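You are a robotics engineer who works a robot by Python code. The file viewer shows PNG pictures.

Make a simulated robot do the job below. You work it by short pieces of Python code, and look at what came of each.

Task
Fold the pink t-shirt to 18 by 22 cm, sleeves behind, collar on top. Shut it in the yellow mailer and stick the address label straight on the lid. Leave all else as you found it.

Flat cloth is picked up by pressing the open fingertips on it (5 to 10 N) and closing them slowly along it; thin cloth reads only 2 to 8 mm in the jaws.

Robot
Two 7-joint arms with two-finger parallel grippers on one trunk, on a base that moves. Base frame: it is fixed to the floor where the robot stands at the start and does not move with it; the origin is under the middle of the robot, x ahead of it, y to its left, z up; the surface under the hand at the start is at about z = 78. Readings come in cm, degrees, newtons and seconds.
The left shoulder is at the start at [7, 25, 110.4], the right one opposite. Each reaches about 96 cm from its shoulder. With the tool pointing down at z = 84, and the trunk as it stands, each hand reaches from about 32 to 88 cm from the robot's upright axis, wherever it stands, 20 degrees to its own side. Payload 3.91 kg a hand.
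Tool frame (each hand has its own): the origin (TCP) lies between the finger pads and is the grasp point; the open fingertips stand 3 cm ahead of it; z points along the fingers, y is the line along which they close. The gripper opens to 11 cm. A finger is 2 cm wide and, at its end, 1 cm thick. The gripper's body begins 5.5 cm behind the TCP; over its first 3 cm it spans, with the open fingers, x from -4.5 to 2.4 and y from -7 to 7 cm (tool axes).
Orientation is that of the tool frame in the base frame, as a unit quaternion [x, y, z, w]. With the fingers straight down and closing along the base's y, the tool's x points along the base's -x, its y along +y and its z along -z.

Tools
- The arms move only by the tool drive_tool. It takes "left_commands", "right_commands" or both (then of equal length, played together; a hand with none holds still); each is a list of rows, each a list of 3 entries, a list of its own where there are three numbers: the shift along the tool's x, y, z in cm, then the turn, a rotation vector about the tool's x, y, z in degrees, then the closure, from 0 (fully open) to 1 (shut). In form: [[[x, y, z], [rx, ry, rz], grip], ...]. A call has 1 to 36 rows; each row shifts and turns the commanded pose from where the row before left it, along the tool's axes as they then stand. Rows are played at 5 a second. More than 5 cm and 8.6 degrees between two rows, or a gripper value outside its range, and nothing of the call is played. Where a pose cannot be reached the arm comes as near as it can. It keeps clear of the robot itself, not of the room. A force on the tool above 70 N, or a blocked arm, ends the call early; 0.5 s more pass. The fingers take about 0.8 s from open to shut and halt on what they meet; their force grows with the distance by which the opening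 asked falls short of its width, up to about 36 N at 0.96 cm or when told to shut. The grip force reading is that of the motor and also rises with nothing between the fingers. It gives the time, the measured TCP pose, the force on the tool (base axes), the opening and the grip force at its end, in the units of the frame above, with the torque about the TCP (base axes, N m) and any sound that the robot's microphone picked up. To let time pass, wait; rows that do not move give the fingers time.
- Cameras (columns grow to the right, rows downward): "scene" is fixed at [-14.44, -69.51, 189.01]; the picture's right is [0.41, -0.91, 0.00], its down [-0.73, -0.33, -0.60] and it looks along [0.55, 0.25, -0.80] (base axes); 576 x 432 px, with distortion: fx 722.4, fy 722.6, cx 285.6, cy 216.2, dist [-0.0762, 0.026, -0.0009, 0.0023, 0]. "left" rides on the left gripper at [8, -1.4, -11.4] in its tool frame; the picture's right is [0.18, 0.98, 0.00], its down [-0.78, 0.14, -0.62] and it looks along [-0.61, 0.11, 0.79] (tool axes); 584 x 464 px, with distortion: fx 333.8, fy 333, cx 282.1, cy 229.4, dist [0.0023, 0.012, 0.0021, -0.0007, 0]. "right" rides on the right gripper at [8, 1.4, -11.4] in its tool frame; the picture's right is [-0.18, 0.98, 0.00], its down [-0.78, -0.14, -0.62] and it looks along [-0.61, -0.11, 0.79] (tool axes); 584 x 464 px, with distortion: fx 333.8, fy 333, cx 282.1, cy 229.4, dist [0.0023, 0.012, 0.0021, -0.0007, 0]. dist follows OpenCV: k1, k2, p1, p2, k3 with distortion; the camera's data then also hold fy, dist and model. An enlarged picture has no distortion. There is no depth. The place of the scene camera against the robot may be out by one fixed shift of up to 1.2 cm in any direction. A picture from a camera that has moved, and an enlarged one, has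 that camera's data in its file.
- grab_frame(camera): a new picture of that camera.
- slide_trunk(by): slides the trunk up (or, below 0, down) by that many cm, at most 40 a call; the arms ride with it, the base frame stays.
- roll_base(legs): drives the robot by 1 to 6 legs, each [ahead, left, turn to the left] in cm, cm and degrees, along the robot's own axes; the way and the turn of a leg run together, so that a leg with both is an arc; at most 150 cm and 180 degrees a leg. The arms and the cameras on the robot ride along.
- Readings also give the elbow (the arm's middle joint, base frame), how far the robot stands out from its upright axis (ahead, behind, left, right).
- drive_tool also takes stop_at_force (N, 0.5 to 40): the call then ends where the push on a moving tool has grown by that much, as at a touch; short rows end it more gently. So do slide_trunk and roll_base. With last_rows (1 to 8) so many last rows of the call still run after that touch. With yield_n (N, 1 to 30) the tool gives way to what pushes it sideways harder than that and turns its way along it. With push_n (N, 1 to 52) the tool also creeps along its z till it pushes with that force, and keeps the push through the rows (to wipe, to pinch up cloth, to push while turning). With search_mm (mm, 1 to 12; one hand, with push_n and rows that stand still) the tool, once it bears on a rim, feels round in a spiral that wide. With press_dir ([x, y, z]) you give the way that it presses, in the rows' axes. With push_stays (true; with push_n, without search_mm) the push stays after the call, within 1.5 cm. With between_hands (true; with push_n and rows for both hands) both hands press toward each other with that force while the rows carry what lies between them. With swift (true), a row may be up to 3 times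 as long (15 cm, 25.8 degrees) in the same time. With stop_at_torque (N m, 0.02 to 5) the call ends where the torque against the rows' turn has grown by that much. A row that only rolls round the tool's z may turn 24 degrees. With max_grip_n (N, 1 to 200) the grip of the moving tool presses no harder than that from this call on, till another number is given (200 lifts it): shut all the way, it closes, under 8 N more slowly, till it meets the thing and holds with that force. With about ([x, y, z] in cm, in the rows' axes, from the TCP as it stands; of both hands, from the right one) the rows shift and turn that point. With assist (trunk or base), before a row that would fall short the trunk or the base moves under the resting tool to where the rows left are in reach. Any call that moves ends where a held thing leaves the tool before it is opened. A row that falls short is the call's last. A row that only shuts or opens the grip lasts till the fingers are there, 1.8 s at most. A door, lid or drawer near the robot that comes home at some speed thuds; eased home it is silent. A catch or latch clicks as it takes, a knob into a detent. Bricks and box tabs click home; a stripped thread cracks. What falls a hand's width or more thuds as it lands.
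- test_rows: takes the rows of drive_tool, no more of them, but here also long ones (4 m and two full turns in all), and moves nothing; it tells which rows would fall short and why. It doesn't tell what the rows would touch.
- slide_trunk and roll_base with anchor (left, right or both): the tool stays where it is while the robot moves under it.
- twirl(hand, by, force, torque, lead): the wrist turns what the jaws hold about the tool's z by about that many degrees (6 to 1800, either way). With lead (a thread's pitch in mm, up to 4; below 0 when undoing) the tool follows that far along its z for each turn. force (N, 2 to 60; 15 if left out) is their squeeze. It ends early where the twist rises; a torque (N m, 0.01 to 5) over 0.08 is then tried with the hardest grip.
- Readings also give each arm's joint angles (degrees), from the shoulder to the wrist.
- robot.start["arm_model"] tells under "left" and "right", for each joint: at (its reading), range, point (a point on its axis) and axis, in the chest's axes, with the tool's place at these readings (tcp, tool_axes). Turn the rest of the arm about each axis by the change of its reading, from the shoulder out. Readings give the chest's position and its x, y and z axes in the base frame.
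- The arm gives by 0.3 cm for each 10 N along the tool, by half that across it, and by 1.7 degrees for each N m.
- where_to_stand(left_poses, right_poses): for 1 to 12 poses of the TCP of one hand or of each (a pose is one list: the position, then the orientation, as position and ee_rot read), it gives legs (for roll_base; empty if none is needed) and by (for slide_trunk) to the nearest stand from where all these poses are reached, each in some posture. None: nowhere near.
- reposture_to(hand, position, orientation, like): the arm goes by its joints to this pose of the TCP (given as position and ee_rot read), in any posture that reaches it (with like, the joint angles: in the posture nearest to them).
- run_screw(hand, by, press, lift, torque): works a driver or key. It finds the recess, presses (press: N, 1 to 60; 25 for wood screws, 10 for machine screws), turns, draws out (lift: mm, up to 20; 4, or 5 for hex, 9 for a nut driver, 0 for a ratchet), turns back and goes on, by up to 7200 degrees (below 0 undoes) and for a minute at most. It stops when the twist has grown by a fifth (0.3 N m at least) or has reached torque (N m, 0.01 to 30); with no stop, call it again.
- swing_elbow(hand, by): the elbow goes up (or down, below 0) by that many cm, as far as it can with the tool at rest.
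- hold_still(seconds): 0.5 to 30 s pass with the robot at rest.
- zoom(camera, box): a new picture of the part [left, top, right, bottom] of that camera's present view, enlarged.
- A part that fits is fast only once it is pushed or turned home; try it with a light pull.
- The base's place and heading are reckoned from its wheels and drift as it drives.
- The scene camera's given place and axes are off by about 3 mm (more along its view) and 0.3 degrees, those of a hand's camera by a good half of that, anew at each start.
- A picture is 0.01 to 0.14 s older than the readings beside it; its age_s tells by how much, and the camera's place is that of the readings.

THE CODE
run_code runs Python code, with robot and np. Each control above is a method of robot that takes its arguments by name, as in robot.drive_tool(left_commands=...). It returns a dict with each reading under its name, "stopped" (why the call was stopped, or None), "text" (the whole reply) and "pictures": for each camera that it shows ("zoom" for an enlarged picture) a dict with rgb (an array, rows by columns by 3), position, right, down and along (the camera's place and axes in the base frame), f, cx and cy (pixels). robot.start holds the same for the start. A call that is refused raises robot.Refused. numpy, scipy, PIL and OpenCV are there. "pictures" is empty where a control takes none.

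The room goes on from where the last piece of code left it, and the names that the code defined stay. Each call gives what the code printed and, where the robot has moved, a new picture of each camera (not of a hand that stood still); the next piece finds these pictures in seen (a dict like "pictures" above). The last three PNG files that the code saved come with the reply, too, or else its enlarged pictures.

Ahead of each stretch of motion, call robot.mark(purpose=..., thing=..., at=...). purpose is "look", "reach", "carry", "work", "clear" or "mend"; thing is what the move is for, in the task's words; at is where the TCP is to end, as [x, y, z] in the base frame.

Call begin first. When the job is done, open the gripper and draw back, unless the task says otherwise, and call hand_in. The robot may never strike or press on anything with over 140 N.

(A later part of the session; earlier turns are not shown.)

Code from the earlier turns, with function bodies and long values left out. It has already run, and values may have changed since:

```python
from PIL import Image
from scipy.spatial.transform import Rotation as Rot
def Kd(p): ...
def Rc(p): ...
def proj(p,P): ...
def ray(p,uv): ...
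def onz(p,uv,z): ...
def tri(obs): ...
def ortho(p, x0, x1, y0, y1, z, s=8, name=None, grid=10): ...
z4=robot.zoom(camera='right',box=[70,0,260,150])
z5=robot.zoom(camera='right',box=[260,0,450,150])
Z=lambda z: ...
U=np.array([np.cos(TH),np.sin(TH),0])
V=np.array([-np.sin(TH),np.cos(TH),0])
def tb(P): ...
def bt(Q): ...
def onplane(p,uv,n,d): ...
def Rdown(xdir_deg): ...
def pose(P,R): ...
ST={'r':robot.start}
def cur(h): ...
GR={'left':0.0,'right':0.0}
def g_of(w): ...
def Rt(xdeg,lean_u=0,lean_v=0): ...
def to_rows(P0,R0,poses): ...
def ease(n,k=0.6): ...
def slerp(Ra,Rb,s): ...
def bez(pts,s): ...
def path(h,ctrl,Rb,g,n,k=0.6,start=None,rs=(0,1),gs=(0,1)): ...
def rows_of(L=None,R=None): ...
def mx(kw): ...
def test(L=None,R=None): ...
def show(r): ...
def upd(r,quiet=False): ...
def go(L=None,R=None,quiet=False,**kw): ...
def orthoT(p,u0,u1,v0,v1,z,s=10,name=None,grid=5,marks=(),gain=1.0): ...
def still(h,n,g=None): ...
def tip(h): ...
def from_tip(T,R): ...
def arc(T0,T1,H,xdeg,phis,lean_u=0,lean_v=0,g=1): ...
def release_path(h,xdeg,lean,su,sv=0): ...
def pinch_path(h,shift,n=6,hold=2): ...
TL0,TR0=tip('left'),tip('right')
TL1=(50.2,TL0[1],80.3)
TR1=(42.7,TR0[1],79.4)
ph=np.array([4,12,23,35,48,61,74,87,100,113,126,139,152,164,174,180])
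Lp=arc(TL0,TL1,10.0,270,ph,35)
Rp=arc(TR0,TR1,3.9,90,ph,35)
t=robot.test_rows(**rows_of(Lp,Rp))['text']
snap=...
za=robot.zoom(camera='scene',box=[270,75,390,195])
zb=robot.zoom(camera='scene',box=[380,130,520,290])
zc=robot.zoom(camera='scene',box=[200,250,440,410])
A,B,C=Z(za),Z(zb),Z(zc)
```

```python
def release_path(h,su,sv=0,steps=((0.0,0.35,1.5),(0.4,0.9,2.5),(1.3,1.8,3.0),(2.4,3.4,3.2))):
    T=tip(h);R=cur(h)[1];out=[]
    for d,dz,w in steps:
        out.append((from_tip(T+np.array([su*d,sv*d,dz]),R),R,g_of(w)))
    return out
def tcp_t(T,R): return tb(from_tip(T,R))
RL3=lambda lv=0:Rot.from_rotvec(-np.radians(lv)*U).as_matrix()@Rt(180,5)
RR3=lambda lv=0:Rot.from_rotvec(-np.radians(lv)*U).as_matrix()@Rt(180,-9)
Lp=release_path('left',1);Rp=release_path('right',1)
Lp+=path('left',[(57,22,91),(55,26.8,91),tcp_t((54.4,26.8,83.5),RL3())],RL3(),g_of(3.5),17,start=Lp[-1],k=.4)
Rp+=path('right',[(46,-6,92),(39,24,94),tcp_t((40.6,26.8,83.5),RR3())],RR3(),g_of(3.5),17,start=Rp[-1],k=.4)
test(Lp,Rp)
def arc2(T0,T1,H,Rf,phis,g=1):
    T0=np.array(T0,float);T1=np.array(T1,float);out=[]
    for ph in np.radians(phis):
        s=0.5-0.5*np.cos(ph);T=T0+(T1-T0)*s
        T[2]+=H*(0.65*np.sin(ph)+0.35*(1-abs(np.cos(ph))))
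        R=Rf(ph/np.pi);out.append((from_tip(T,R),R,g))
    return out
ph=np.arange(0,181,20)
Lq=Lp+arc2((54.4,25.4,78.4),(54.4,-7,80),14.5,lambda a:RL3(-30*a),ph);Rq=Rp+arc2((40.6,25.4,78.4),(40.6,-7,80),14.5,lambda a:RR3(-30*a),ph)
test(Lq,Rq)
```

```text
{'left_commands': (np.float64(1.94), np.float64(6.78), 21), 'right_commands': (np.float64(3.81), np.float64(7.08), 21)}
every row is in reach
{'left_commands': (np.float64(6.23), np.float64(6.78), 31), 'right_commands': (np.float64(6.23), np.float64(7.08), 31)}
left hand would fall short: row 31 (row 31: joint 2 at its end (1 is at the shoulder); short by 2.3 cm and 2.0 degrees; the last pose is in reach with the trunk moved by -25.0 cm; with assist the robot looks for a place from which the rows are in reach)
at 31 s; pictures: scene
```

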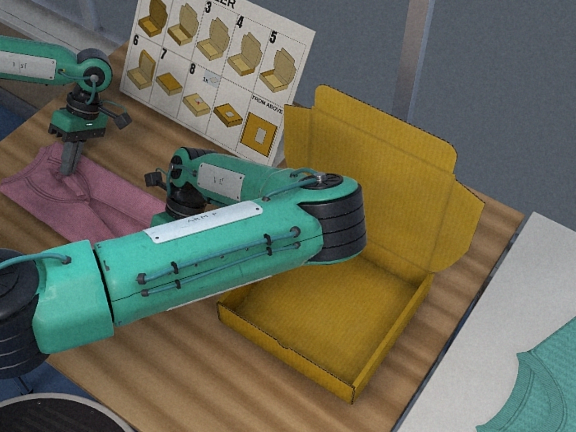

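```python
Lq=Lp+arc2((54.4,25.4,78.4),(54.4,-7.5,80),14.5,lambda a:RL3(-15*a),ph);Rq=Rp+arc2((40.6,25.4,78.4),(40.6,-7.5,80),14.5,lambda a:RR3(-15*a),ph)
t=robot.test_rows(**rows_of(Lq,Rq))['text'];print(t)
if t.startswith('every'):
    robot.mark(purpose='reach',thing='pink t-shirt, shoulders',at=[float(a) for a in bt((54.4,26.8,81.5))])
    r=go(Lp,Rp)
    orthoT(snap('scene'),25,70,-25,40,78.6,12,'a.png',gain=1.4)
    orthoT(snap('left'),40,70,5,42,78.5,18,'b.png',gain=.9)
    orthoT(snap('right'),28,62,5,42,78.4,18,'c.png',gain=1.5);
```

```text
every row is in reach
left uvz [54.63 26.77 86.42] x [-1.   -0.    0.08] z [-0.08 -0.   -1.  ] F [-0.2  -0.04  0.1 ] w 3.56 gf 0.0 
   j [79.0, 34.2, -99.2, 92.7, -96.6, 78.2, -130.7] elb [ 31.26  52.63 115.4 ]
right uvz [40.25 26.84 86.46] x [-0.99  0.   -0.15] z [ 0.15 -0.   -0.99] F [0.18 0.14 0.  ] w 3.58 gf 0.1 
   j [87.7, -12.5, -113.3, 87.4, -100.2, 70.5, -65.2] elb [ 47.52  -5.88 119.91]
t 37.0 stopped None base [-0.26, 0.05, -0.2] chest [0.51, 0.16, 122.25]
  >> ["left joints allow a turn about the tool's z of: [40.0, -300.0]", "right joints allow a turn about the tool's z of: [270.0, -100.0]"]
at 37 s; pictures: scene, right, left, a.png, b.png, c.png
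```

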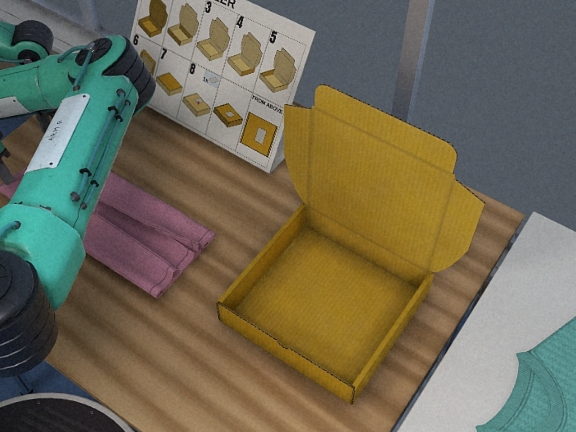

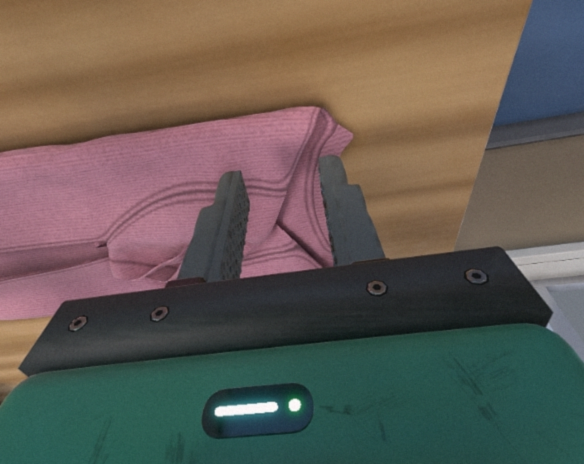

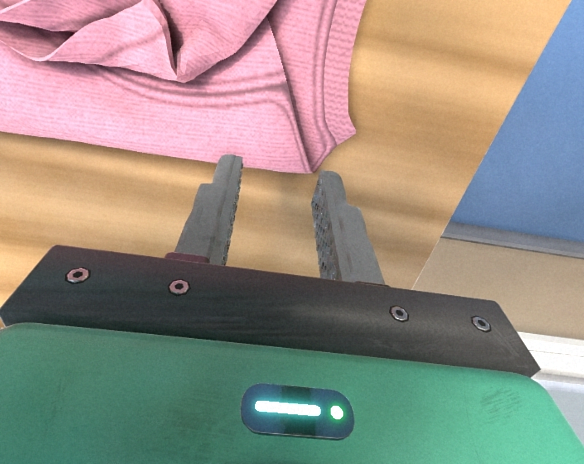

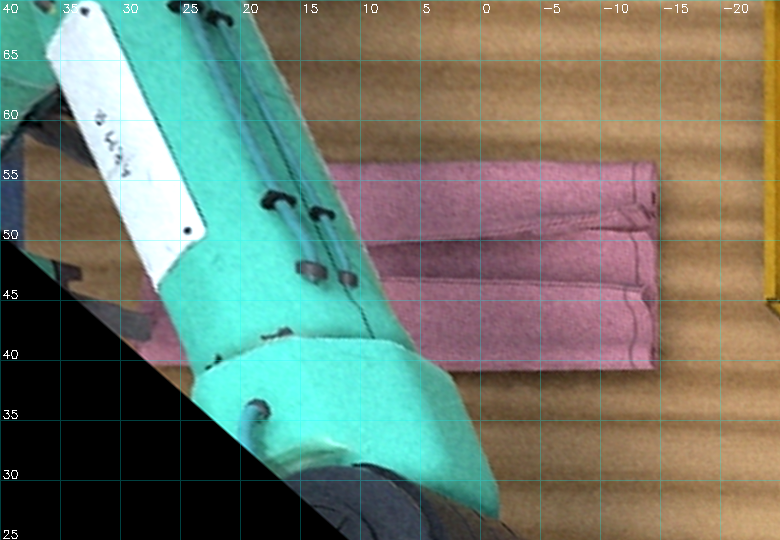

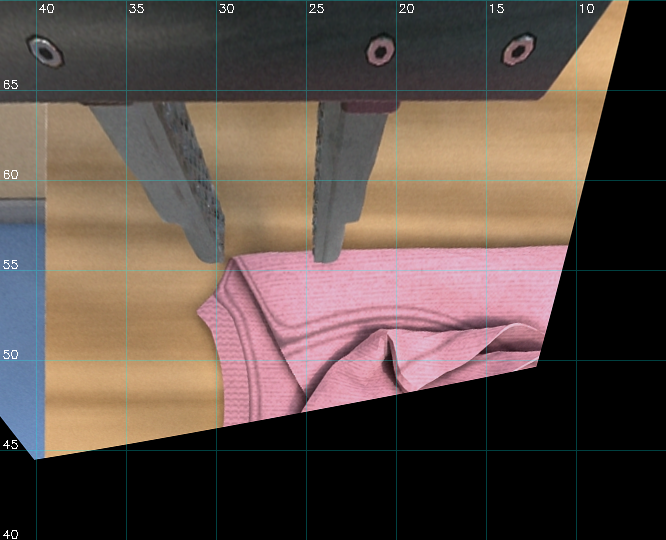

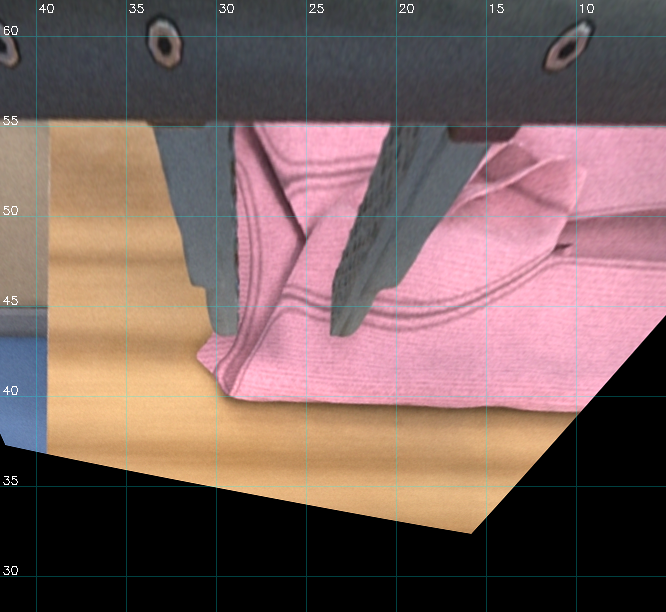

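```python
S7=dict(seen)
Lp=path('left',[tcp_t((54.5,26.5,78.9),RL3())],RL3(),g_of(3.5),4)
Rp=path('right',[tcp_t((41.0,26.5,78.8),RR3())],RR3(),g_of(3.5),4)
t=robot.test_rows(**rows_of(Lp,Rp))['text'];print(t)
r=go(Lp,Rp,quiet=True)
r=go(still('left',3),still('right',3),push_n=7)
for i in range(2):
    if min(r['right_force'][2],r['left_force'][2])<4.5: r=go(still('left',2),still('right',2),push_n=7)
def pinch_path(h,shift,n=6,hold=2,wl=1.3):
    P,R=cur(h);w0=11*(1-GR[h]);out=[]
    for i in range(n):
        a=(i+1)/n;w=w0+(wl-w0)*(i+1)/(n-1) if i<n-1 else 0
        out.append((P+bt(shift)*a,R,g_of(w)))
    return out+[out[-1]]*hold
if min(r['right_force'][2],r['left_force'][2])>3.5:
    robot.mark(purpose='work',thing='pink t-shirt, pinch the shoulders',at=[float(a) for a in bt((54.7,25.2,81.3))])
    r=go(pinch_path('left',(0,-1.3,0),7),pinch_path('right',(0,-1.3,0),7),push_n=7)
```

```text
every row is in reach
left uvz [54.7  26.55 81.59] x [-1.    0.01  0.09] z [-0.09 -0.   -1.  ] F [0.28 0.66 5.6 ] w 3.47 gf 0.1 
   j [74.9, 32.1, -100.6, 88.2, -98.9, 74.5, -132.7] elb [ 31.61  51.36 113.01]
right uvz [40.64 26.51 81.33] x [-0.99 -0.   -0.15] z [ 0.15 -0.   -0.99] F [-0.93 -0.48  6.1 ] w 3.29 gf 0.8 
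   j [83.3, -13.6, -117.9, 83.3, -103.1, 66.6, -66.2] elb [ 46.89  -5.27 117.11]
t 40.0 stopped None base [-0.26, 0.05, -0.2] chest [0.42, 0.15, 122.49]
  >> ["left joints allow a turn about the tool's z of: [40.0, -310.0]", "right joints allow a turn about the tool's z of: [270.0, -100.0]"]
left uvz [54.72 25.28 81.59] x [-1.    0.01  0.09] z [-0.09 -0.   -1.  ] F [-0.67  1.91  6.7 ] w 0.36 gf 36.4 
   j [74.8, 30.8, -100.6, 88.2, -99.2, 74.8, -131.4] elb [ 32.15  50.65 112.93]
right uvz [40.61 25.27 81.29] x [-0.99  0.   -0.15] z [ 0.15  0.   -0.99] F [0.88 1.79 7.3 ] w 0.52 gf 6.7 
   j [83.7, -12.0, -118.3, 85.9, -104.0, 66.2, -64.6] elb [ 47.38  -6.21 117.31]
t 42.1 stopped None base [-0.26, 0.05, -0.2] chest [0.42, 0.17, 122.48]
  >> ["left joints allow a turn about the tool's z of: [40.0, -310.0]", "right joints allow a turn about the tool's z of: [270.0, -100.0]"]
at 42 s; pictures: scene, right, left
```

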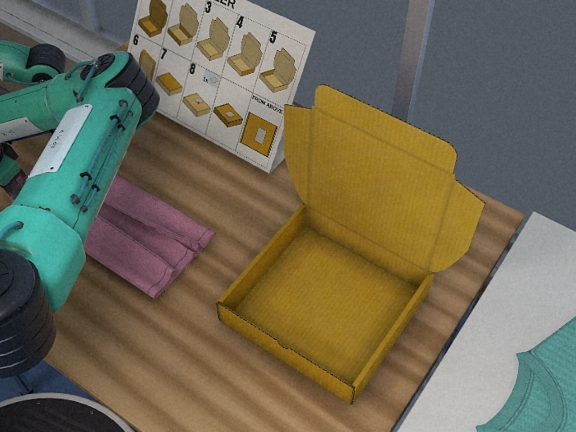

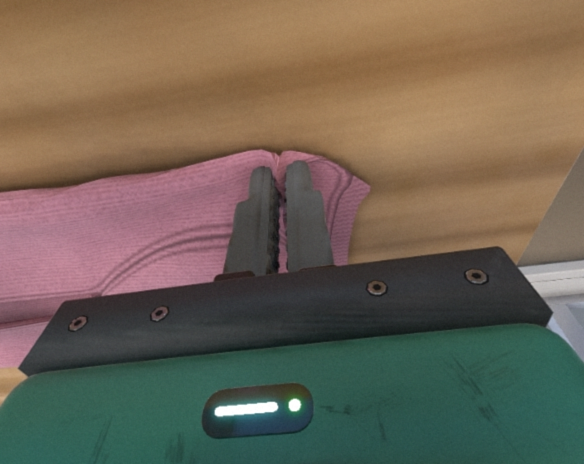

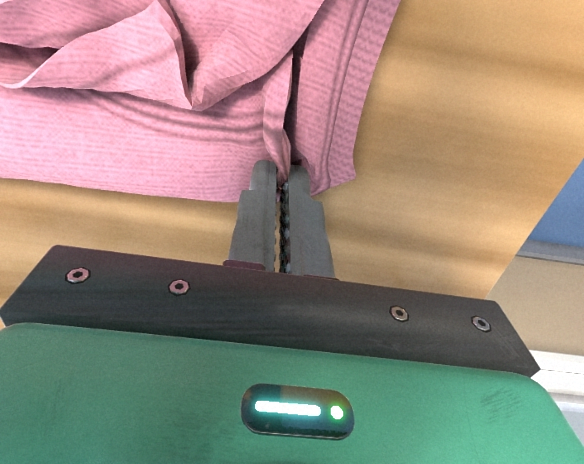

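```python
orthoT(seen['scene'],30,65,-25,15,78.6,14,'a.png',gain=1.4)
TL0,TR0=tip('left'),tip('right');print(TL0,TR0)
TL1=(54.7,-6.6,80.0);TR1=(41.0,-6.6,79.8)
def arc2(T0,T1,H,Rf,phis,g=1,rnd=0.45):
    T0=np.array(T0,float);T1=np.array(T1,float);out=[]
    for ph in np.radians(phis):
        s=0.5-0.5*np.cos(ph);T=T0+(T1-T0)*s
        T[2]+=H*(rnd*np.sin(ph)+(1-rnd)*(1-np.sqrt(np.cos(ph)**2+.02))/(1-.02**.5)+(1-rnd)*0.0116)
        R=Rf(ph/np.pi);out.append((from_tip(T,R),R,g))
    return out
ph=np.array([6,15,25,35,45,55,65,75,85,95,105,115,125,134,140])
Lp=arc2(TL0,TL1,14.5,lambda a:RL3(-15*a),ph);Rp=arc2(TR0,TR1,14.5,lambda a:RR3(-15*a),ph)
t=robot.test_rows(**rows_of(Lp,Rp))['text'];print(t,mx(rows_of(Lp,Rp)));print(np.array([tb(p[0]) for p in Lp]).T)
if t.startswith('every'):
    robot.mark(purpose='work',thing='pink t-shirt, fold the collar half over the hem half',at=[float(a) for a in from_tip(TL1,RL3(-15))])
    r=go(Lp,Rp)
    orthoT(snap('left'),35,70,-22,15,78.5,18,'b.png',gain=.9)
    orthoT(snap('right'),28,62,-22,15,78.4,18,'c.png',gain=1.5);
```

```text
[54.45 25.28 78.6 ] [41.08 25.28 78.33]
every row is in reach {'left_commands': (np.float64(3.26), np.float64(0.83), 15), 'right_commands': (np.float64(3.27), np.float64(0.83), 15)}
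[[54.71 54.71 54.72 54.73 54.75 54.76 54.78 54.8  54.82 54.85 54.87 54.89 54.91 54.92 54.93]
 [25.16 24.67 23.68 22.24 20.41 18.24 15.79 13.14 10.36  7.54  4.76  2.11 -0.34 -2.31 -3.48]
 [82.33 83.62 85.27 87.12 89.09 91.12 93.14 95.04 96.54 96.66 95.38 93.7  91.88 90.21 89.1 ]]
left uvz [54.89 -3.57 88.77] x [-1.   -0.02  0.08] z [-0.09  0.2  -0.98] F [-0.43  0.12 -0.2 ] w 0.34 gf 36.2 
   j [80.3, -7.7, -100.5, 71.2, -95.8, 90.8, -109.8] elb [ 41.73  25.9  115.29]
right uvz [40.69 -3.59 88.66] x [-0.99  0.03 -0.15] z [ 0.16  0.19 -0.97] F [ 0.12 -0.08 -0.1 ] w 0.49 gf 5.2 
   j [94.1, 35.5, -124.6, 134.1, -126.2, 59.1, -59.3] elb [ 48.51 -38.56 123.5 ]
t 47.4 stopped None base [-0.26, 0.05, -0.2] chest [0.51, -0.13, 122.25]
  >> ["left joints allow a turn about the tool's z of: [60.0, -290.0]", "right joints allow a turn about the tool's z of: [290.0, -130.0]"]
at 47 s; pictures: scene, right, left, a.png, b.png, c.png
```

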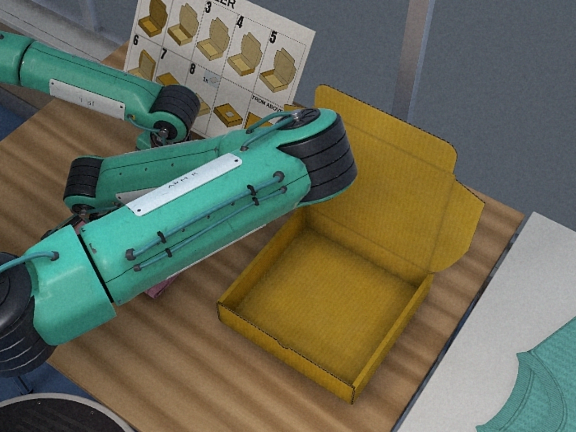

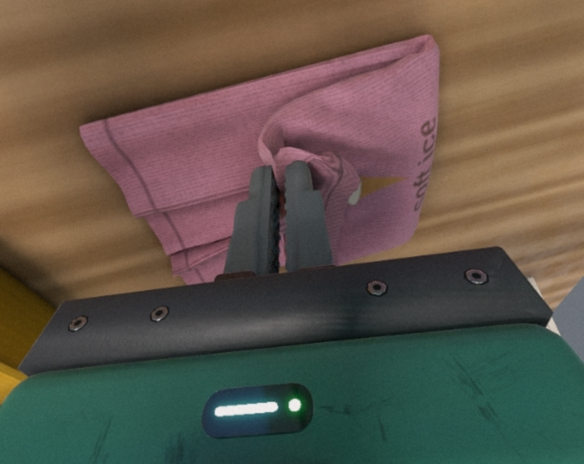

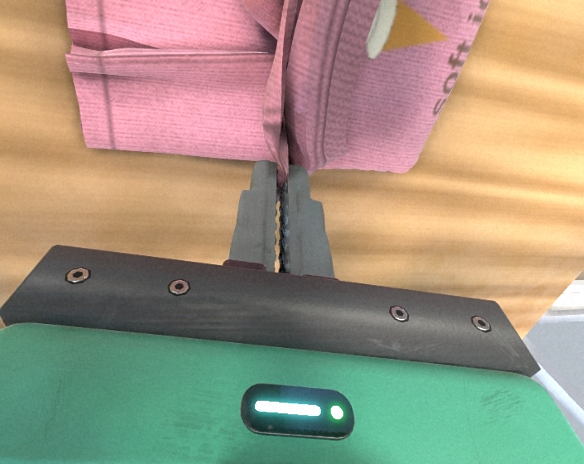

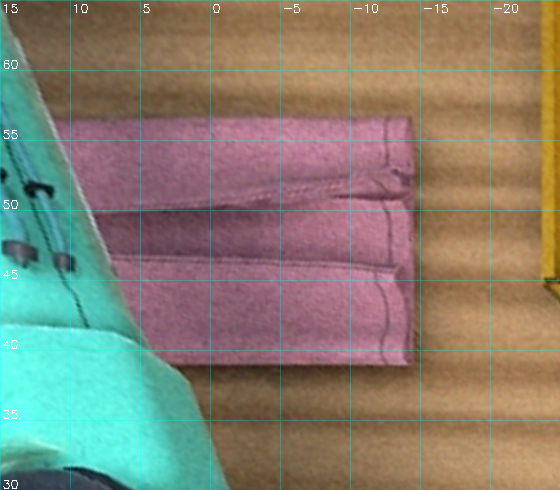

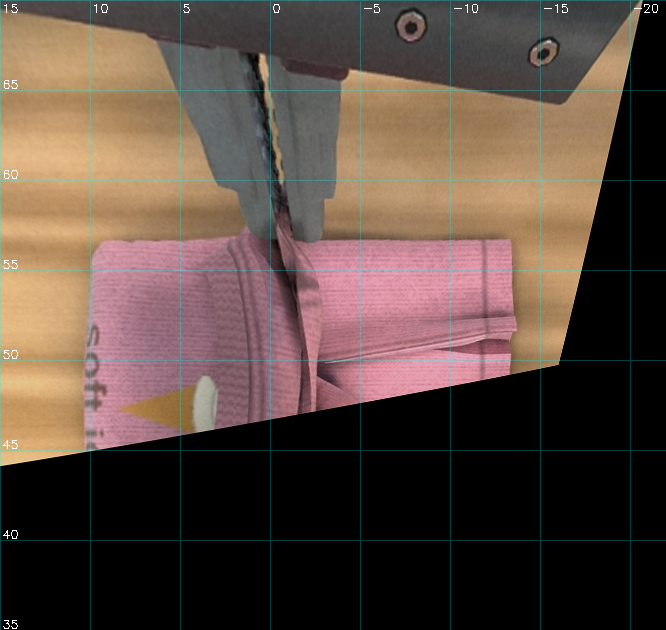

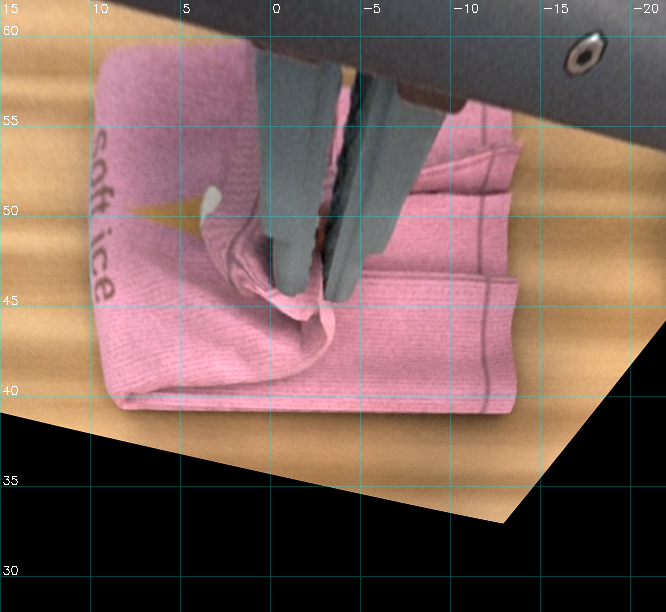

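```python
TLa,TRa=tip('left'),tip('right')
def seg(T0,ctrl,Rf,g,n,k=.6):
    return [(from_tip(bez([T0]+ctrl,s),Rf(s)),Rf(s),g) for s in ease(n,k)]
Lp=seg(TLa,[(54.7,-6.3,82.5),(54.7,-7.0,79.9)],lambda s:RL3(-11.7-3.3*s),1,5);Rp=seg(TRa,[(41.0,-6.3,82.4),(41.0,-7.0,79.7)],lambda s:RR3(-11.7-3.3*s),1,5)
t=robot.test_rows(**rows_of(Lp,Rp))['text'];print(t)
r=go(Lp,Rp)
st=((0.0,0.2,1.6),(0.3,0.7,2.6),(0.7,1.8,3.2),(0.6,3.6,3.6))
Lp=release_path('left',0,-1,st);Rp=release_path('right',0,-1,st)
Lp+=path('left',[(55,-6,90),(54.7,4,89),tcp_t((54.3,6.8,84.5),RL3())],RL3(),g_of(4.5),7,start=Lp[-1],k=.4)
Rp+=path('right',[(40.5,-6,90),(40.5,4,89),tcp_t((41.2,6.8,84.5),RR3())],RR3(),g_of(4.5),7,start=Rp[-1],k=.4)
t=robot.test_rows(**rows_of(Lp,Rp))['text'];print(t,mx(rows_of(Lp,Rp)))
if t.startswith('every'):
    robot.mark(purpose='reach',thing='pink t-shirt, folded edge',at=[float(a) for a in bt((54.5,6.8,82))])
    r=go(Lp,Rp)
    orthoT(snap('left'),35,70,-20,17,79,18,'b.png',gain=.9)
    orthoT(snap('right'),28,62,-20,17,78.9,18,'c.png',gain=1.5);
```

```text
every row is in reach
left uvz [54.97 -7.75 82.72] x [-1.   -0.02  0.08] z [-0.09  0.26 -0.96] F [-0.71 -0.03  0.9 ] w 0.34 gf 36.3 
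   j [74.8, -17.2, -105.0, 57.1, -98.4, 89.2, -112.4] elb [ 40.34  19.12 112.  ]
right uvz [40.49 -7.8  82.65] x [-0.99  0.04 -0.16] z [ 0.16  0.26 -0.95] F [0.2  0.04 1.8 ] w 0.5 gf 6.0 
   j [80.8, 46.4, -123.2, 132.1, -139.8, 55.4, -65.5] elb [ 44.49 -45.32 116.71]
t 48.9 stopped None base [-0.26, 0.05, -0.2] chest [0.4, -0.22, 122.33]
  >> ["left joints allow a turn about the tool's z of: [50.0, -290.0]", "right joints allow a turn about the tool's z of: [310.0, -130.0]"]
every row is in reach {'left_commands': (np.float64(3.28), np.float64(2.62), 11), 'right_commands': (np.float64(3.28), np.float64(2.66), 11)}
left uvz [54.53  6.84 87.52] x [-1.   -0.    0.09] z [-0.09 -0.   -1.  ] F [-0.17  0.37  0.1 ] w 4.54 gf 0.0 
   j [78.5, 11.7, -98.1, 86.4, -96.4, 81.0, -114.9] elb [ 39.13  39.04 114.08]
right uvz [40.72  6.87 87.41] x [-0.99  0.   -0.15] z [ 0.15  0.   -0.99] F [-0.26 -0.25  0.2 ] w 4.37 gf 0.0 
   j [86.9, 15.6, -113.7, 118.8, -113.4, 74.5, -60.3] elb [ 51.41 -24.91 119.4 ]
t 51.6 stopped None base [-0.26, 0.05, -0.2] chest [0.52, -0.01, 122.28]
  >> ["left joints allow a turn about the tool's z of: [50.0, -290.0]", "right joints allow a turn about the tool's z of: [260.0, -120.0]"]
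at 52 s; pictures: scene, right, left, b.png, c.png
```

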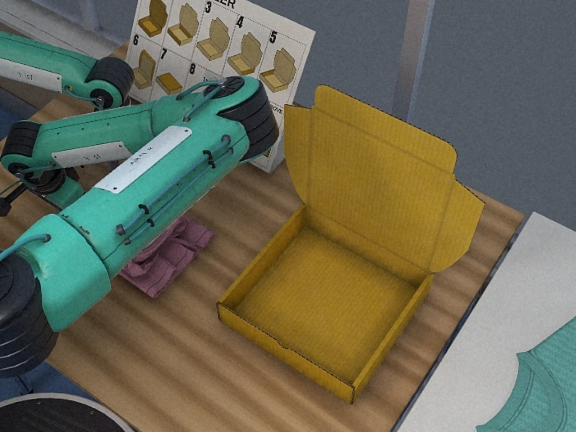

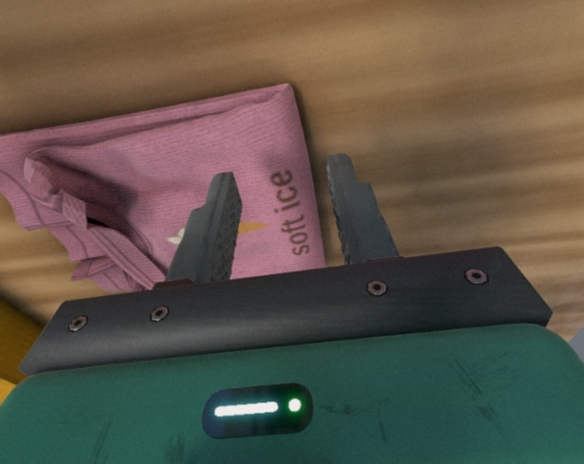

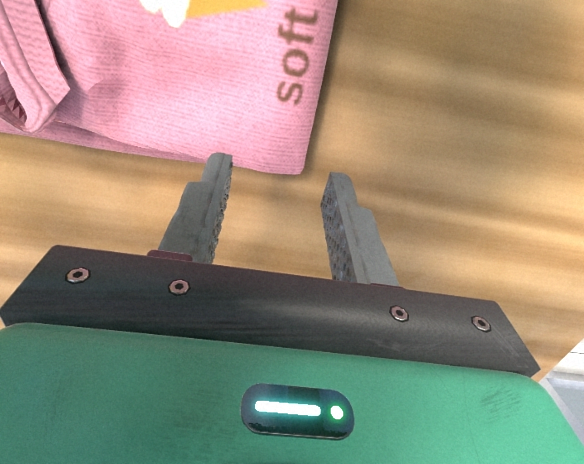

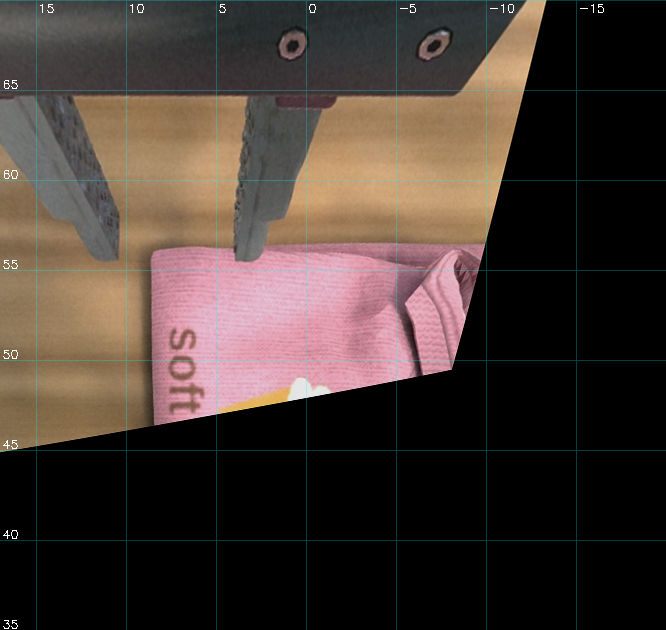

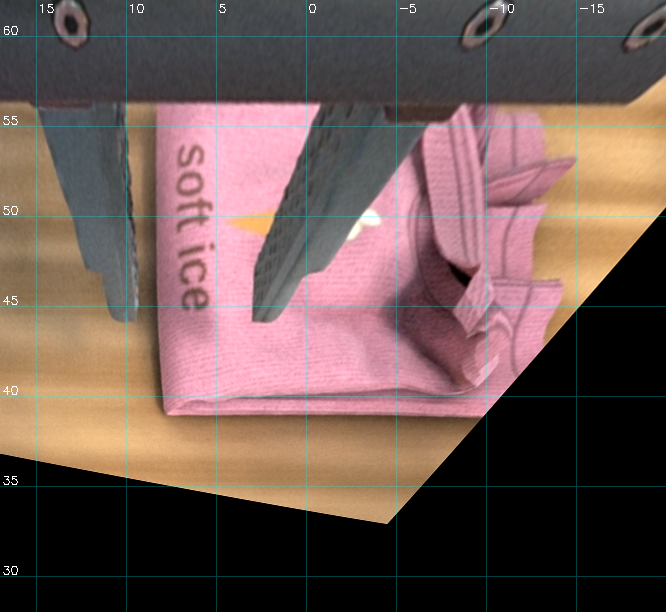

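```python
S8=dict(seen)
Lp=path('left',[tcp_t((54.6,7.4,79.2),RL3(9))],RL3(9),g_of(3.0),5)
Rp=path('right',[tcp_t((41.2,6.8,79.0),RR3(9))],RR3(9),g_of(3.0),5)
t=robot.test_rows(**rows_of(Lp,Rp))['text'];print(t)
r=go(Lp,Rp,quiet=True)
r=go(still('left',3),still('right',3),push_n=7)
for i in range(2):
    if min(r['right_force'][2],r['left_force'][2])<4.5: r=go(still('left',2),still('right',2),push_n=7)
print(tip('left'),tip('right'))
```

```text
every row is in reach
left uvz [54.81  7.82 81.67] x [-1.    0.01  0.09] z [-0.09 -0.15 -0.98] F [-0.23  0.16  4.  ] w 2.93 gf 0.0 
   j [71.8, 15.0, -97.5, 83.7, -97.8, 71.3, -121.8] elb [ 37.12  41.12 109.9 ]
right uvz [40.81  7.28 81.51] x [-0.99 -0.02 -0.16] z [ 0.16 -0.16 -0.97] F [ 0.31 -0.04  4.5 ] w 2.95 gf 0.3 
   j [82.5, 8.9, -118.3, 109.5, -112.4, 77.8, -62.2] elb [ 50.98 -20.38 116.2 ]
t 54.3 stopped None base [-0.26, 0.05, -0.2] chest [0.43, 0.04, 122.29]
  >> ["left joints allow a turn about the tool's z of: [50.0, -300.0]", "right joints allow a turn about the tool's z of: [260.0, -110.0]"]
left uvz [54.87  7.81 81.58] x [-1.    0.01  0.08] z [-0.09 -0.16 -0.98] F [-0.81  1.07  6.4 ] w 2.93 gf 0.1 
   j [71.7, 15.0, -97.4, 83.5, -97.6, 71.1, -122.0] elb [ 37.12  41.01 109.79]
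right uvz [40.83  7.28 81.44] x [-0.99 -0.02 -0.16] z [ 0.16 -0.16 -0.97] F [-0.65  0.18  6.2 ] w 2.95 gf 0.9 
   j [82.5, 8.9, -118.3, 109.3, -112.3, 77.8, -62.3] elb [ 50.95 -20.29 116.18]
t 55.3 stopped None base [-0.26, 0.05, -0.2] chest [0.39, 0.05, 122.28]
  >> ["left joints allow a turn about the tool's z of: [50.0, -300.0]", "right joints allow a turn about the tool's z of: [260.0, -110.0]"]
[54.62  7.35 78.63] [41.3   6.79 78.52]
at 55 s; pictures: scene, right, left
```

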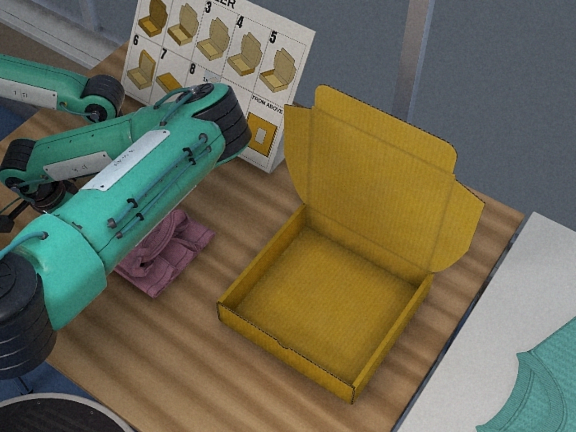

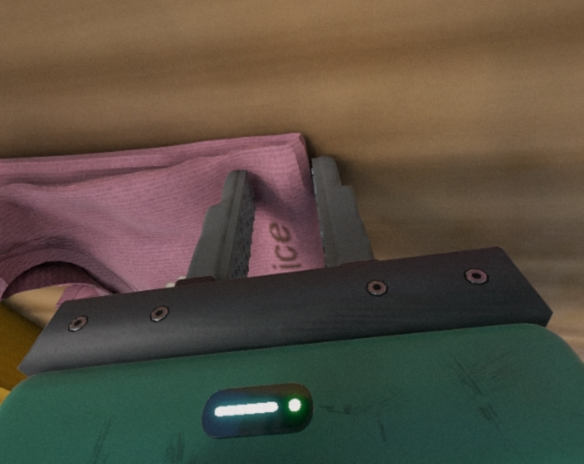

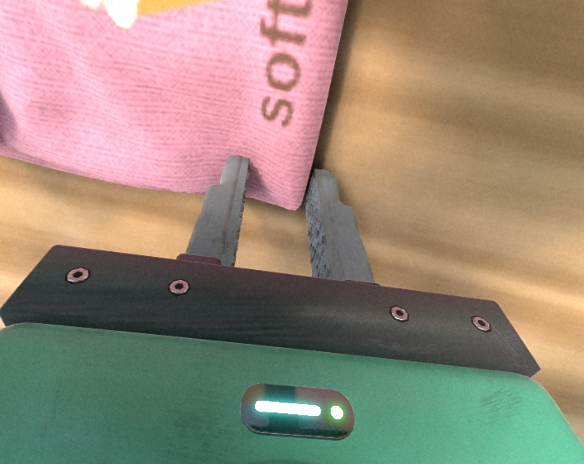

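```python
def edge_pinch(h,Rf,l0,l1,shift,n=7,hold=2,wl=1.4):
    T0=tip(h);R0=cur(h)[1];w0=11*(1-GR[h]);out=[]
    for i in range(n):
        a=(i+1)/n;w=w0+(wl-w0)*(i+1)/(n-2) if i<n-2 else 0
        R=Rot.from_rotvec(-np.radians((l1-l0)*a)*U).as_matrix()@R0
        out.append((from_tip(T0+np.array(shift)*a,R),R,g_of(w)))
    return out+[out[-1]]*hold
robot.mark(purpose='work',thing='pink t-shirt, pinch the folded edge',at=[float(a) for a in bt((54.8,7.2,81.5))])
r=go(edge_pinch('left',RL3,9,19,(0,-1.1,0)),edge_pinch('right',RR3,9,19,(0,-1.1,0)),push_n=7)
print(tip('left'),tip('right'))
```

```text
left uvz [54.83  7.32 81.74] x [-1.    0.03  0.08] z [-0.09 -0.33 -0.94] F [-0.55  1.32  8.2 ] w 0.65 gf 29.7 
   j [68.5, 18.3, -93.5, 84.4, -94.2, 65.3, -127.7] elb [ 35.53  42.94 108.11]
right uvz [40.9   6.77 81.35] x [-0.99 -0.05 -0.15] z [ 0.16 -0.32 -0.93] F [0.63 2.05 6.9 ] w 0.83 gf 14.6 
   j [82.8, 4.7, -119.5, 105.0, -106.1, 84.4, -64.6] elb [ 50.72 -17.38 116.3 ]
t 57.4 stopped None base [-0.26, 0.05, -0.2] chest [0.41, 0.11, 122.27]
  >> ["left joints allow a turn about the tool's z of: [40.0, -300.0]", "right joints allow a turn about the tool's z of: [250.0, -110.0]"]
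[54.57  6.34 78.92] [41.37  5.8  78.55]
at 57 s; pictures: scene, right, left
```

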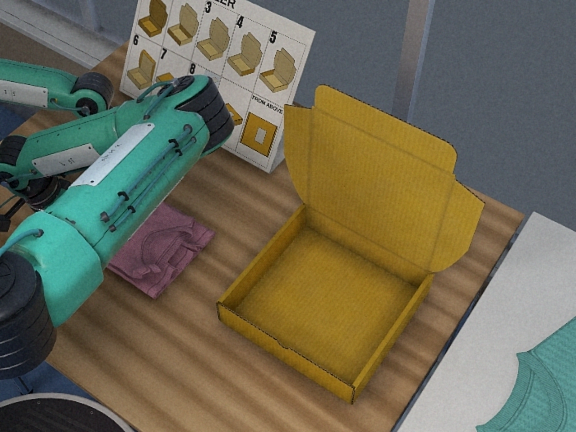

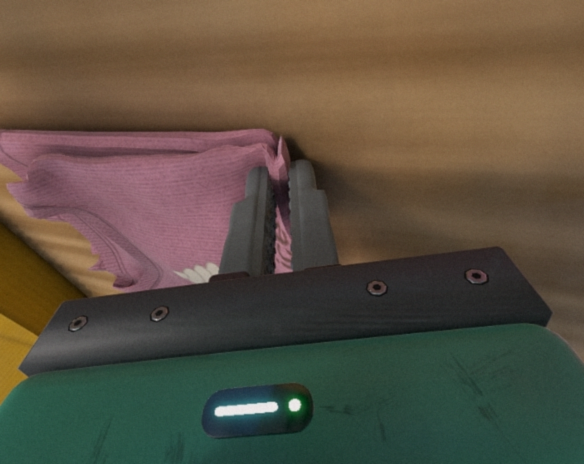

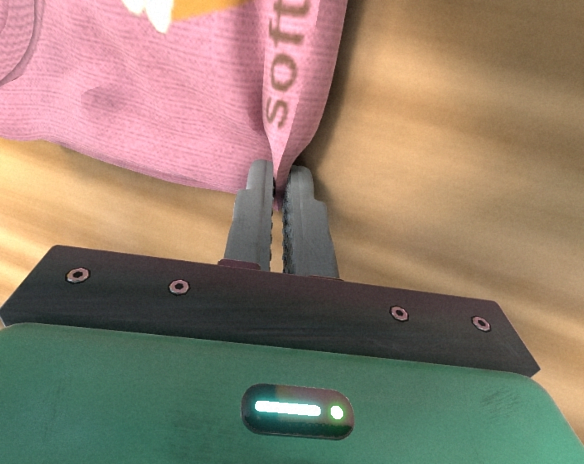

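```python
S9=dict(seen)
zz=robot.zoom(camera='scene',box=[100,195,230,300])
n=U;d=68.0
Pa=tb(onplane(A,[(222,113),(220,124),(233,115)],n,d));Pb=tb(onplane(B,[(302,125),(302,135),(294,119),(228,385)],n,d));print(Pa,Pb)
print('left flap top tip',tb(onz(A,[(122,107)],Pa[1,2])),'right',tb(onz(B,[(382,199)],Pb[1,2])))
print('tuck left edge',tb(onplane(A,[(233,90),(234,66)],V,Pa[2,1])),'right',tb(onplane(B,[(305,75)],V,Pb[2,1])))
zb2=robot.zoom(camera='scene',box=[0,360,160,432])
```

```text
[[ 68.   -27.47 109.7 ]
 [ 68.   -27.39 109.  ]
 [ 68.   -28.04 109.9 ]] [[ 68.   -52.39 109.72]
 [ 68.   -52.55 109.  ]
 [ 68.   -51.89 109.87]
 [ 68.   -52.48  84.28]]
left flap top tip [[ 66.42 -23.31 109.  ]] right [[ 66.47 -57.95 109.  ]]
tuck left edge [[ 67.91 -28.04 111.43]
 [ 67.91 -28.04 112.81]] right [[ 67.73 -51.89 113.62]]
at 57 s; pictures: 098_zoom.png, 099_zoom.png
```

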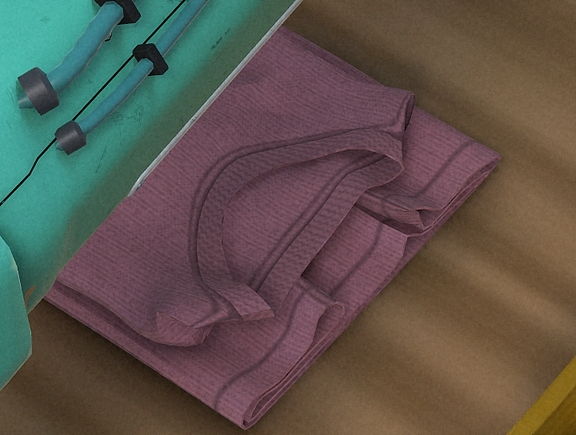

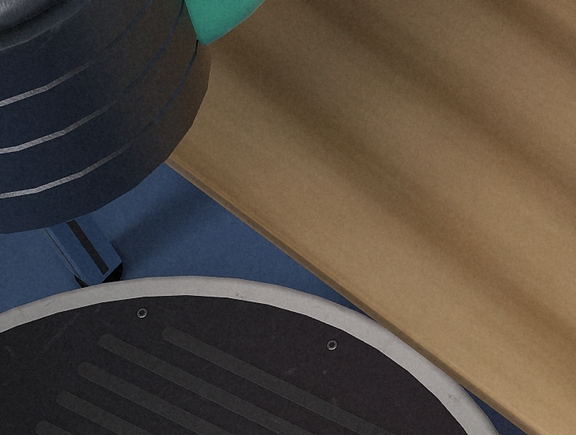

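```python
P=Z(zb2)
print('leg foot',tb(onz(P,[(100,285),(122,270)],0)), tb(onz(P,[(100,285)],10)))
for h in (15,20,25,30,35):
    q=onz(P,[(0,315),(100,287),(200,277),(300,292),(380,325),(450,378),(495,432)],h)[:,:2]
    s=np.linalg.lstsq(np.c_[2*q,np.ones(len(q))],(q**2).sum(1),rcond=None)[0];print(h,s[:2],np.sqrt(s[2]+s[0]**2+s[1]**2))
def emu(poses,base_uv,head):
    "poses as they would lie against the robot if it stood at base_uv with heading head"
    b=ST['r']['robot x, y, heading'];Rb=Rot.from_euler('z',b[2]-head,degrees=True).as_matrix();o=bt((*base_uv,0))
    return [(Rb@(P-o)+np.array([b[0],b[1],0]),Rb@R,g) for P,R,g in poses]
def Rh(lu,lv): return Rot.from_rotvec(-np.radians(lv)*U).as_matrix()@Rt(180,lu)
def pz(T,R,g=1): return (from_tip(T,R),R,g)
up_L=[pz((54.6,0,95),Rh(2,10)),pz((54.6,-6,108),Rh(0,5))];up_R=[pz((41.3,0,95),Rh(-12,10)),pz((41.3,-6,108),Rh(-14,5))]
layL=[pz((60.6,-48,108),Rh(-3,5)),pz((60.6,-50,99),Rh(-3,10)),pz((60.6,-40,88),Rh(-3,15)),pz((60.6,-30.5,79.5),Rh(-3,8))]
layR=[pz((47.3,-48,108),Rh(-16,5)),pz((47.3,-50,99),Rh(-16,10)),pz((47.3,-40,88),Rh(-16,15)),pz((47.3,-30.5,79.5),Rh(-16,8))]
for bu,hd in (((0,-28),-10.7),((0,-30),-15),((0,-26),-20)):
    print(bu,hd,robot.test_rows(**rows_of(up_L+emu(layL,bu,hd),up_R+emu(layR,bu,hd)))['text'])
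```

```text
leg foot [[23.04 34.65  0.  ]
 [24.91 34.17  0.  ]] [[21.75 29.06 10.  ]]
15 [1.06 3.83] 30.426737573267456
20 [0.61 1.72] 29.55245627985716
25 [ 0.17 -0.38] 28.678174986446805
30 [-0.28 -2.49] 27.803893693036613
35 [-0.72 -4.6 ] 26.92961239962579
(0, -28) -10.7 every row is in reach
(0, -30) -15 every row is in reach
(0, -26) -20 every row is in reach
at 57 s; pictures: scene
```

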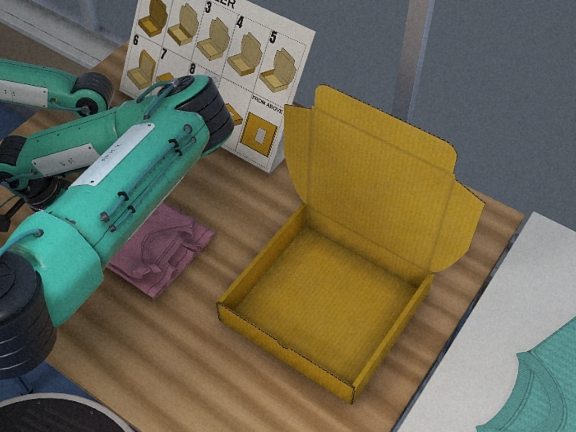

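```python
BU,HD=(0,-28),-10.7
eL=emu([pz((57.4,-45,109.5),Rh(-3,5))],BU,HD)[0];eR=emu([pz((44.1,-45,109.5),Rh(-16,5))],BU,HD)[0]
print(tb(eL[0]),tb(eR[0]))
Lp=path('left',[(55,4,92),(56,-7,101),tb(eL[0])],eL[1],1,20,k=.8)
Rp=path('right',[(41,3.5,91.7),(42,-7.7,100.7),tb(eR[0])],eR[1],1,20,k=.8)
print([round(np.linalg.norm((a[0]+3*a[1][:,2])-(b[0]+3*b[1][:,2])),1) for a,b in zip(Lp,Rp)])
t=robot.test_rows(**rows_of(Lp,Rp))['text'];print(t,mx(rows_of(Lp,Rp)))
if t.startswith('every'):
    robot.mark(purpose='carry',thing='pink t-shirt, to the yellow mailer',at=[float(a) for a in eL[0]])
    r=go(Lp,Rp)
```

```text
[ 59.07  -6.03 112.48] [ 45.34  -8.58 112.37]
[np.float64(13.2), np.float64(13.2), np.float64(13.2), np.float64(13.2), np.float64(13.3), np.float64(13.3), np.float64(13.3), np.float64(13.3), np.float64(13.3), np.float64(13.3), np.float64(13.3), np.float64(13.3), np.float64(13.3), np.float64(13.3), np.float64(13.3), np.float64(13.3), np.float64(13.3), np.float64(13.3), np.float64(13.3), np.float64(13.3)]
every row is in reach {'left_commands': (np.float64(2.56), np.float64(1.47), 20), 'right_commands': (np.float64(2.63), np.float64(1.43), 20)}
left uvz [ 59.14  -6.4  112.03] x [-0.98 -0.18 -0.05] z [ 0.06 -0.08 -1.  ] F [-0.59 -0.11 -0.2 ] w 0.56 gf 26.8 
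   j [96.4, -4.0, -84.6, 74.5, -87.3, 91.0, -101.3] elb [ 41.93  28.48 126.93]
right uvz [ 45.37  -8.77 112.15] x [-0.94 -0.2  -0.27] z [ 0.28 -0.03 -0.96] F [ 0.16  0.23 -0.5 ] w 0.7 gf 9.9 
   j [116.0, 45.0, -101.5, 135.8, -88.3, 86.8, -91.4] elb [ 42.87 -44.72 135.01]
t 62.5 stopped None base [-0.26, 0.05, -0.2] chest [0.5, -0.14, 122.28]
  >> ["left joints allow a turn about the tool's z of: [70.0, -270.0]", "right joints allow a turn about the tool's z of: [260.0, -80.0]"]
at 63 s; pictures: scene, right, left
```

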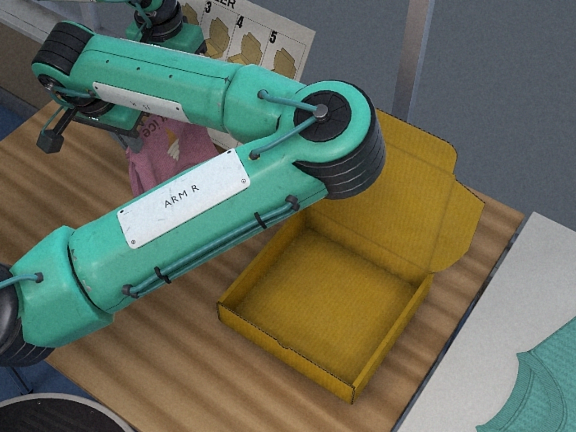

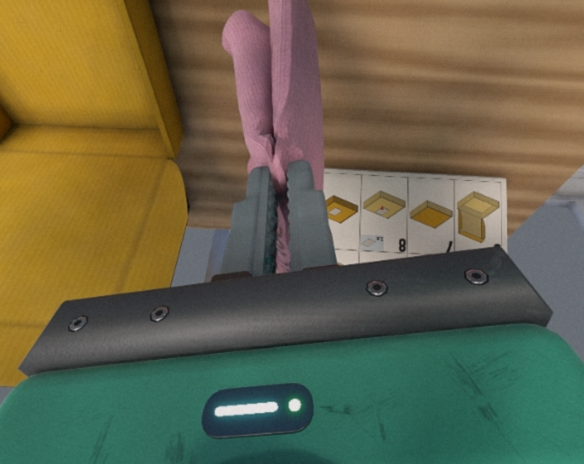

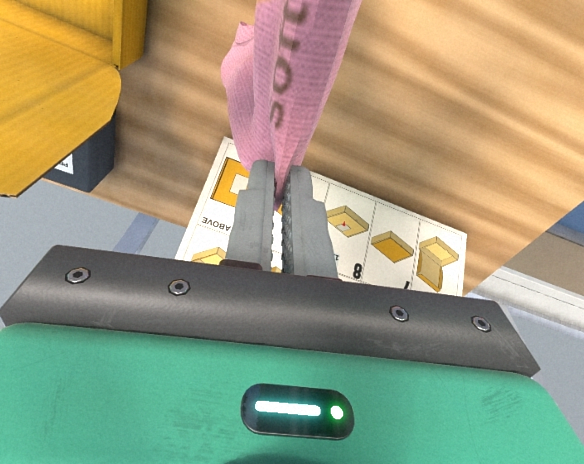

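```python
S10=dict(seen)
robot.mark(purpose='carry',thing='pink t-shirt, to the yellow mailer',at=[float(a) for a in bt((57.4,-45,112.4))])
r=upd(robot.roll_base(legs=[[-2.3,-27.9,-10.5]]))
```

```text
left uvz [ 57.36 -45.26 112.07] x [-1.   -0.   -0.05] z [ 0.05 -0.09 -1.  ] F [-0.22  0.06  0.  ] w 0.56 gf 26.6 
   j [96.4, -3.8, -84.6, 74.4, -87.2, 91.1, -101.3] elb [ 46.9   -8.02 126.91]
right uvz [ 43.26 -45.06 112.19] x [-0.96 -0.02 -0.27] z [ 0.27 -0.09 -0.96] F [ 0.17 -0.37 -0.4 ] w 0.7 gf 10.1 
   j [116.0, 44.8, -101.5, 135.7, -88.2, 86.8, -91.3] elb [ 34.07 -80.16 135.  ]
t 64.7 stopped None base [-5.27, -27.73, -10.8] chest [-4.37, -27.84, 122.28]
at 65 s; pictures: scene, right, left
```

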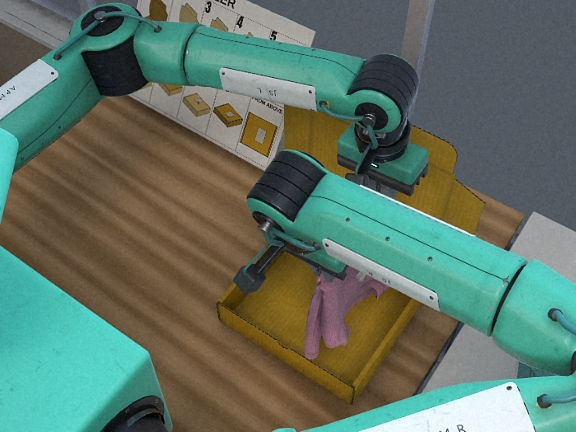

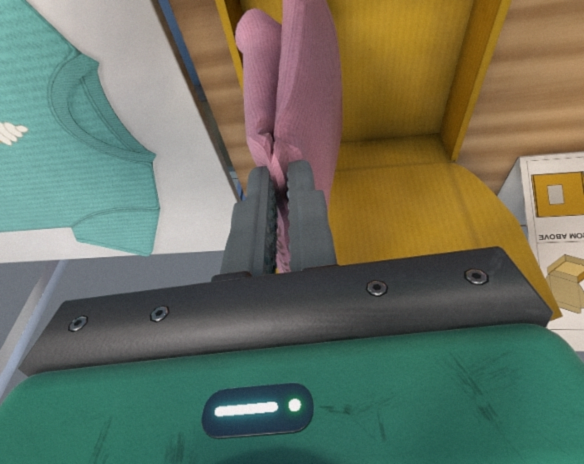

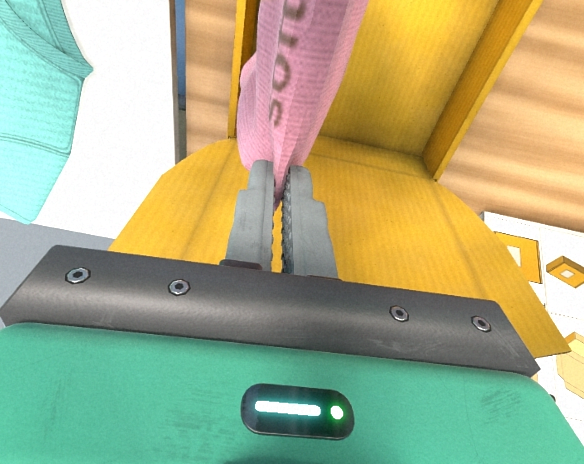

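```python
S11=dict(seen)
orthoT(seen['left'],40,75,-60,-18,84.4,16,'a.png',gain=.9,grid=2)
orthoT(seen['right'],36,75,-60,-18,84.4,16,'b.png',gain=1.5,grid=2)
zz=robot.zoom(camera='scene',box=[280,255,420,375]);Image.fromarray(np.clip(Z(zz)['rgb']*1.4,0,255).astype(np.uint8)).save('c.png')
```

```text
at 68 s; pictures: a.png, b.png, c.png
```

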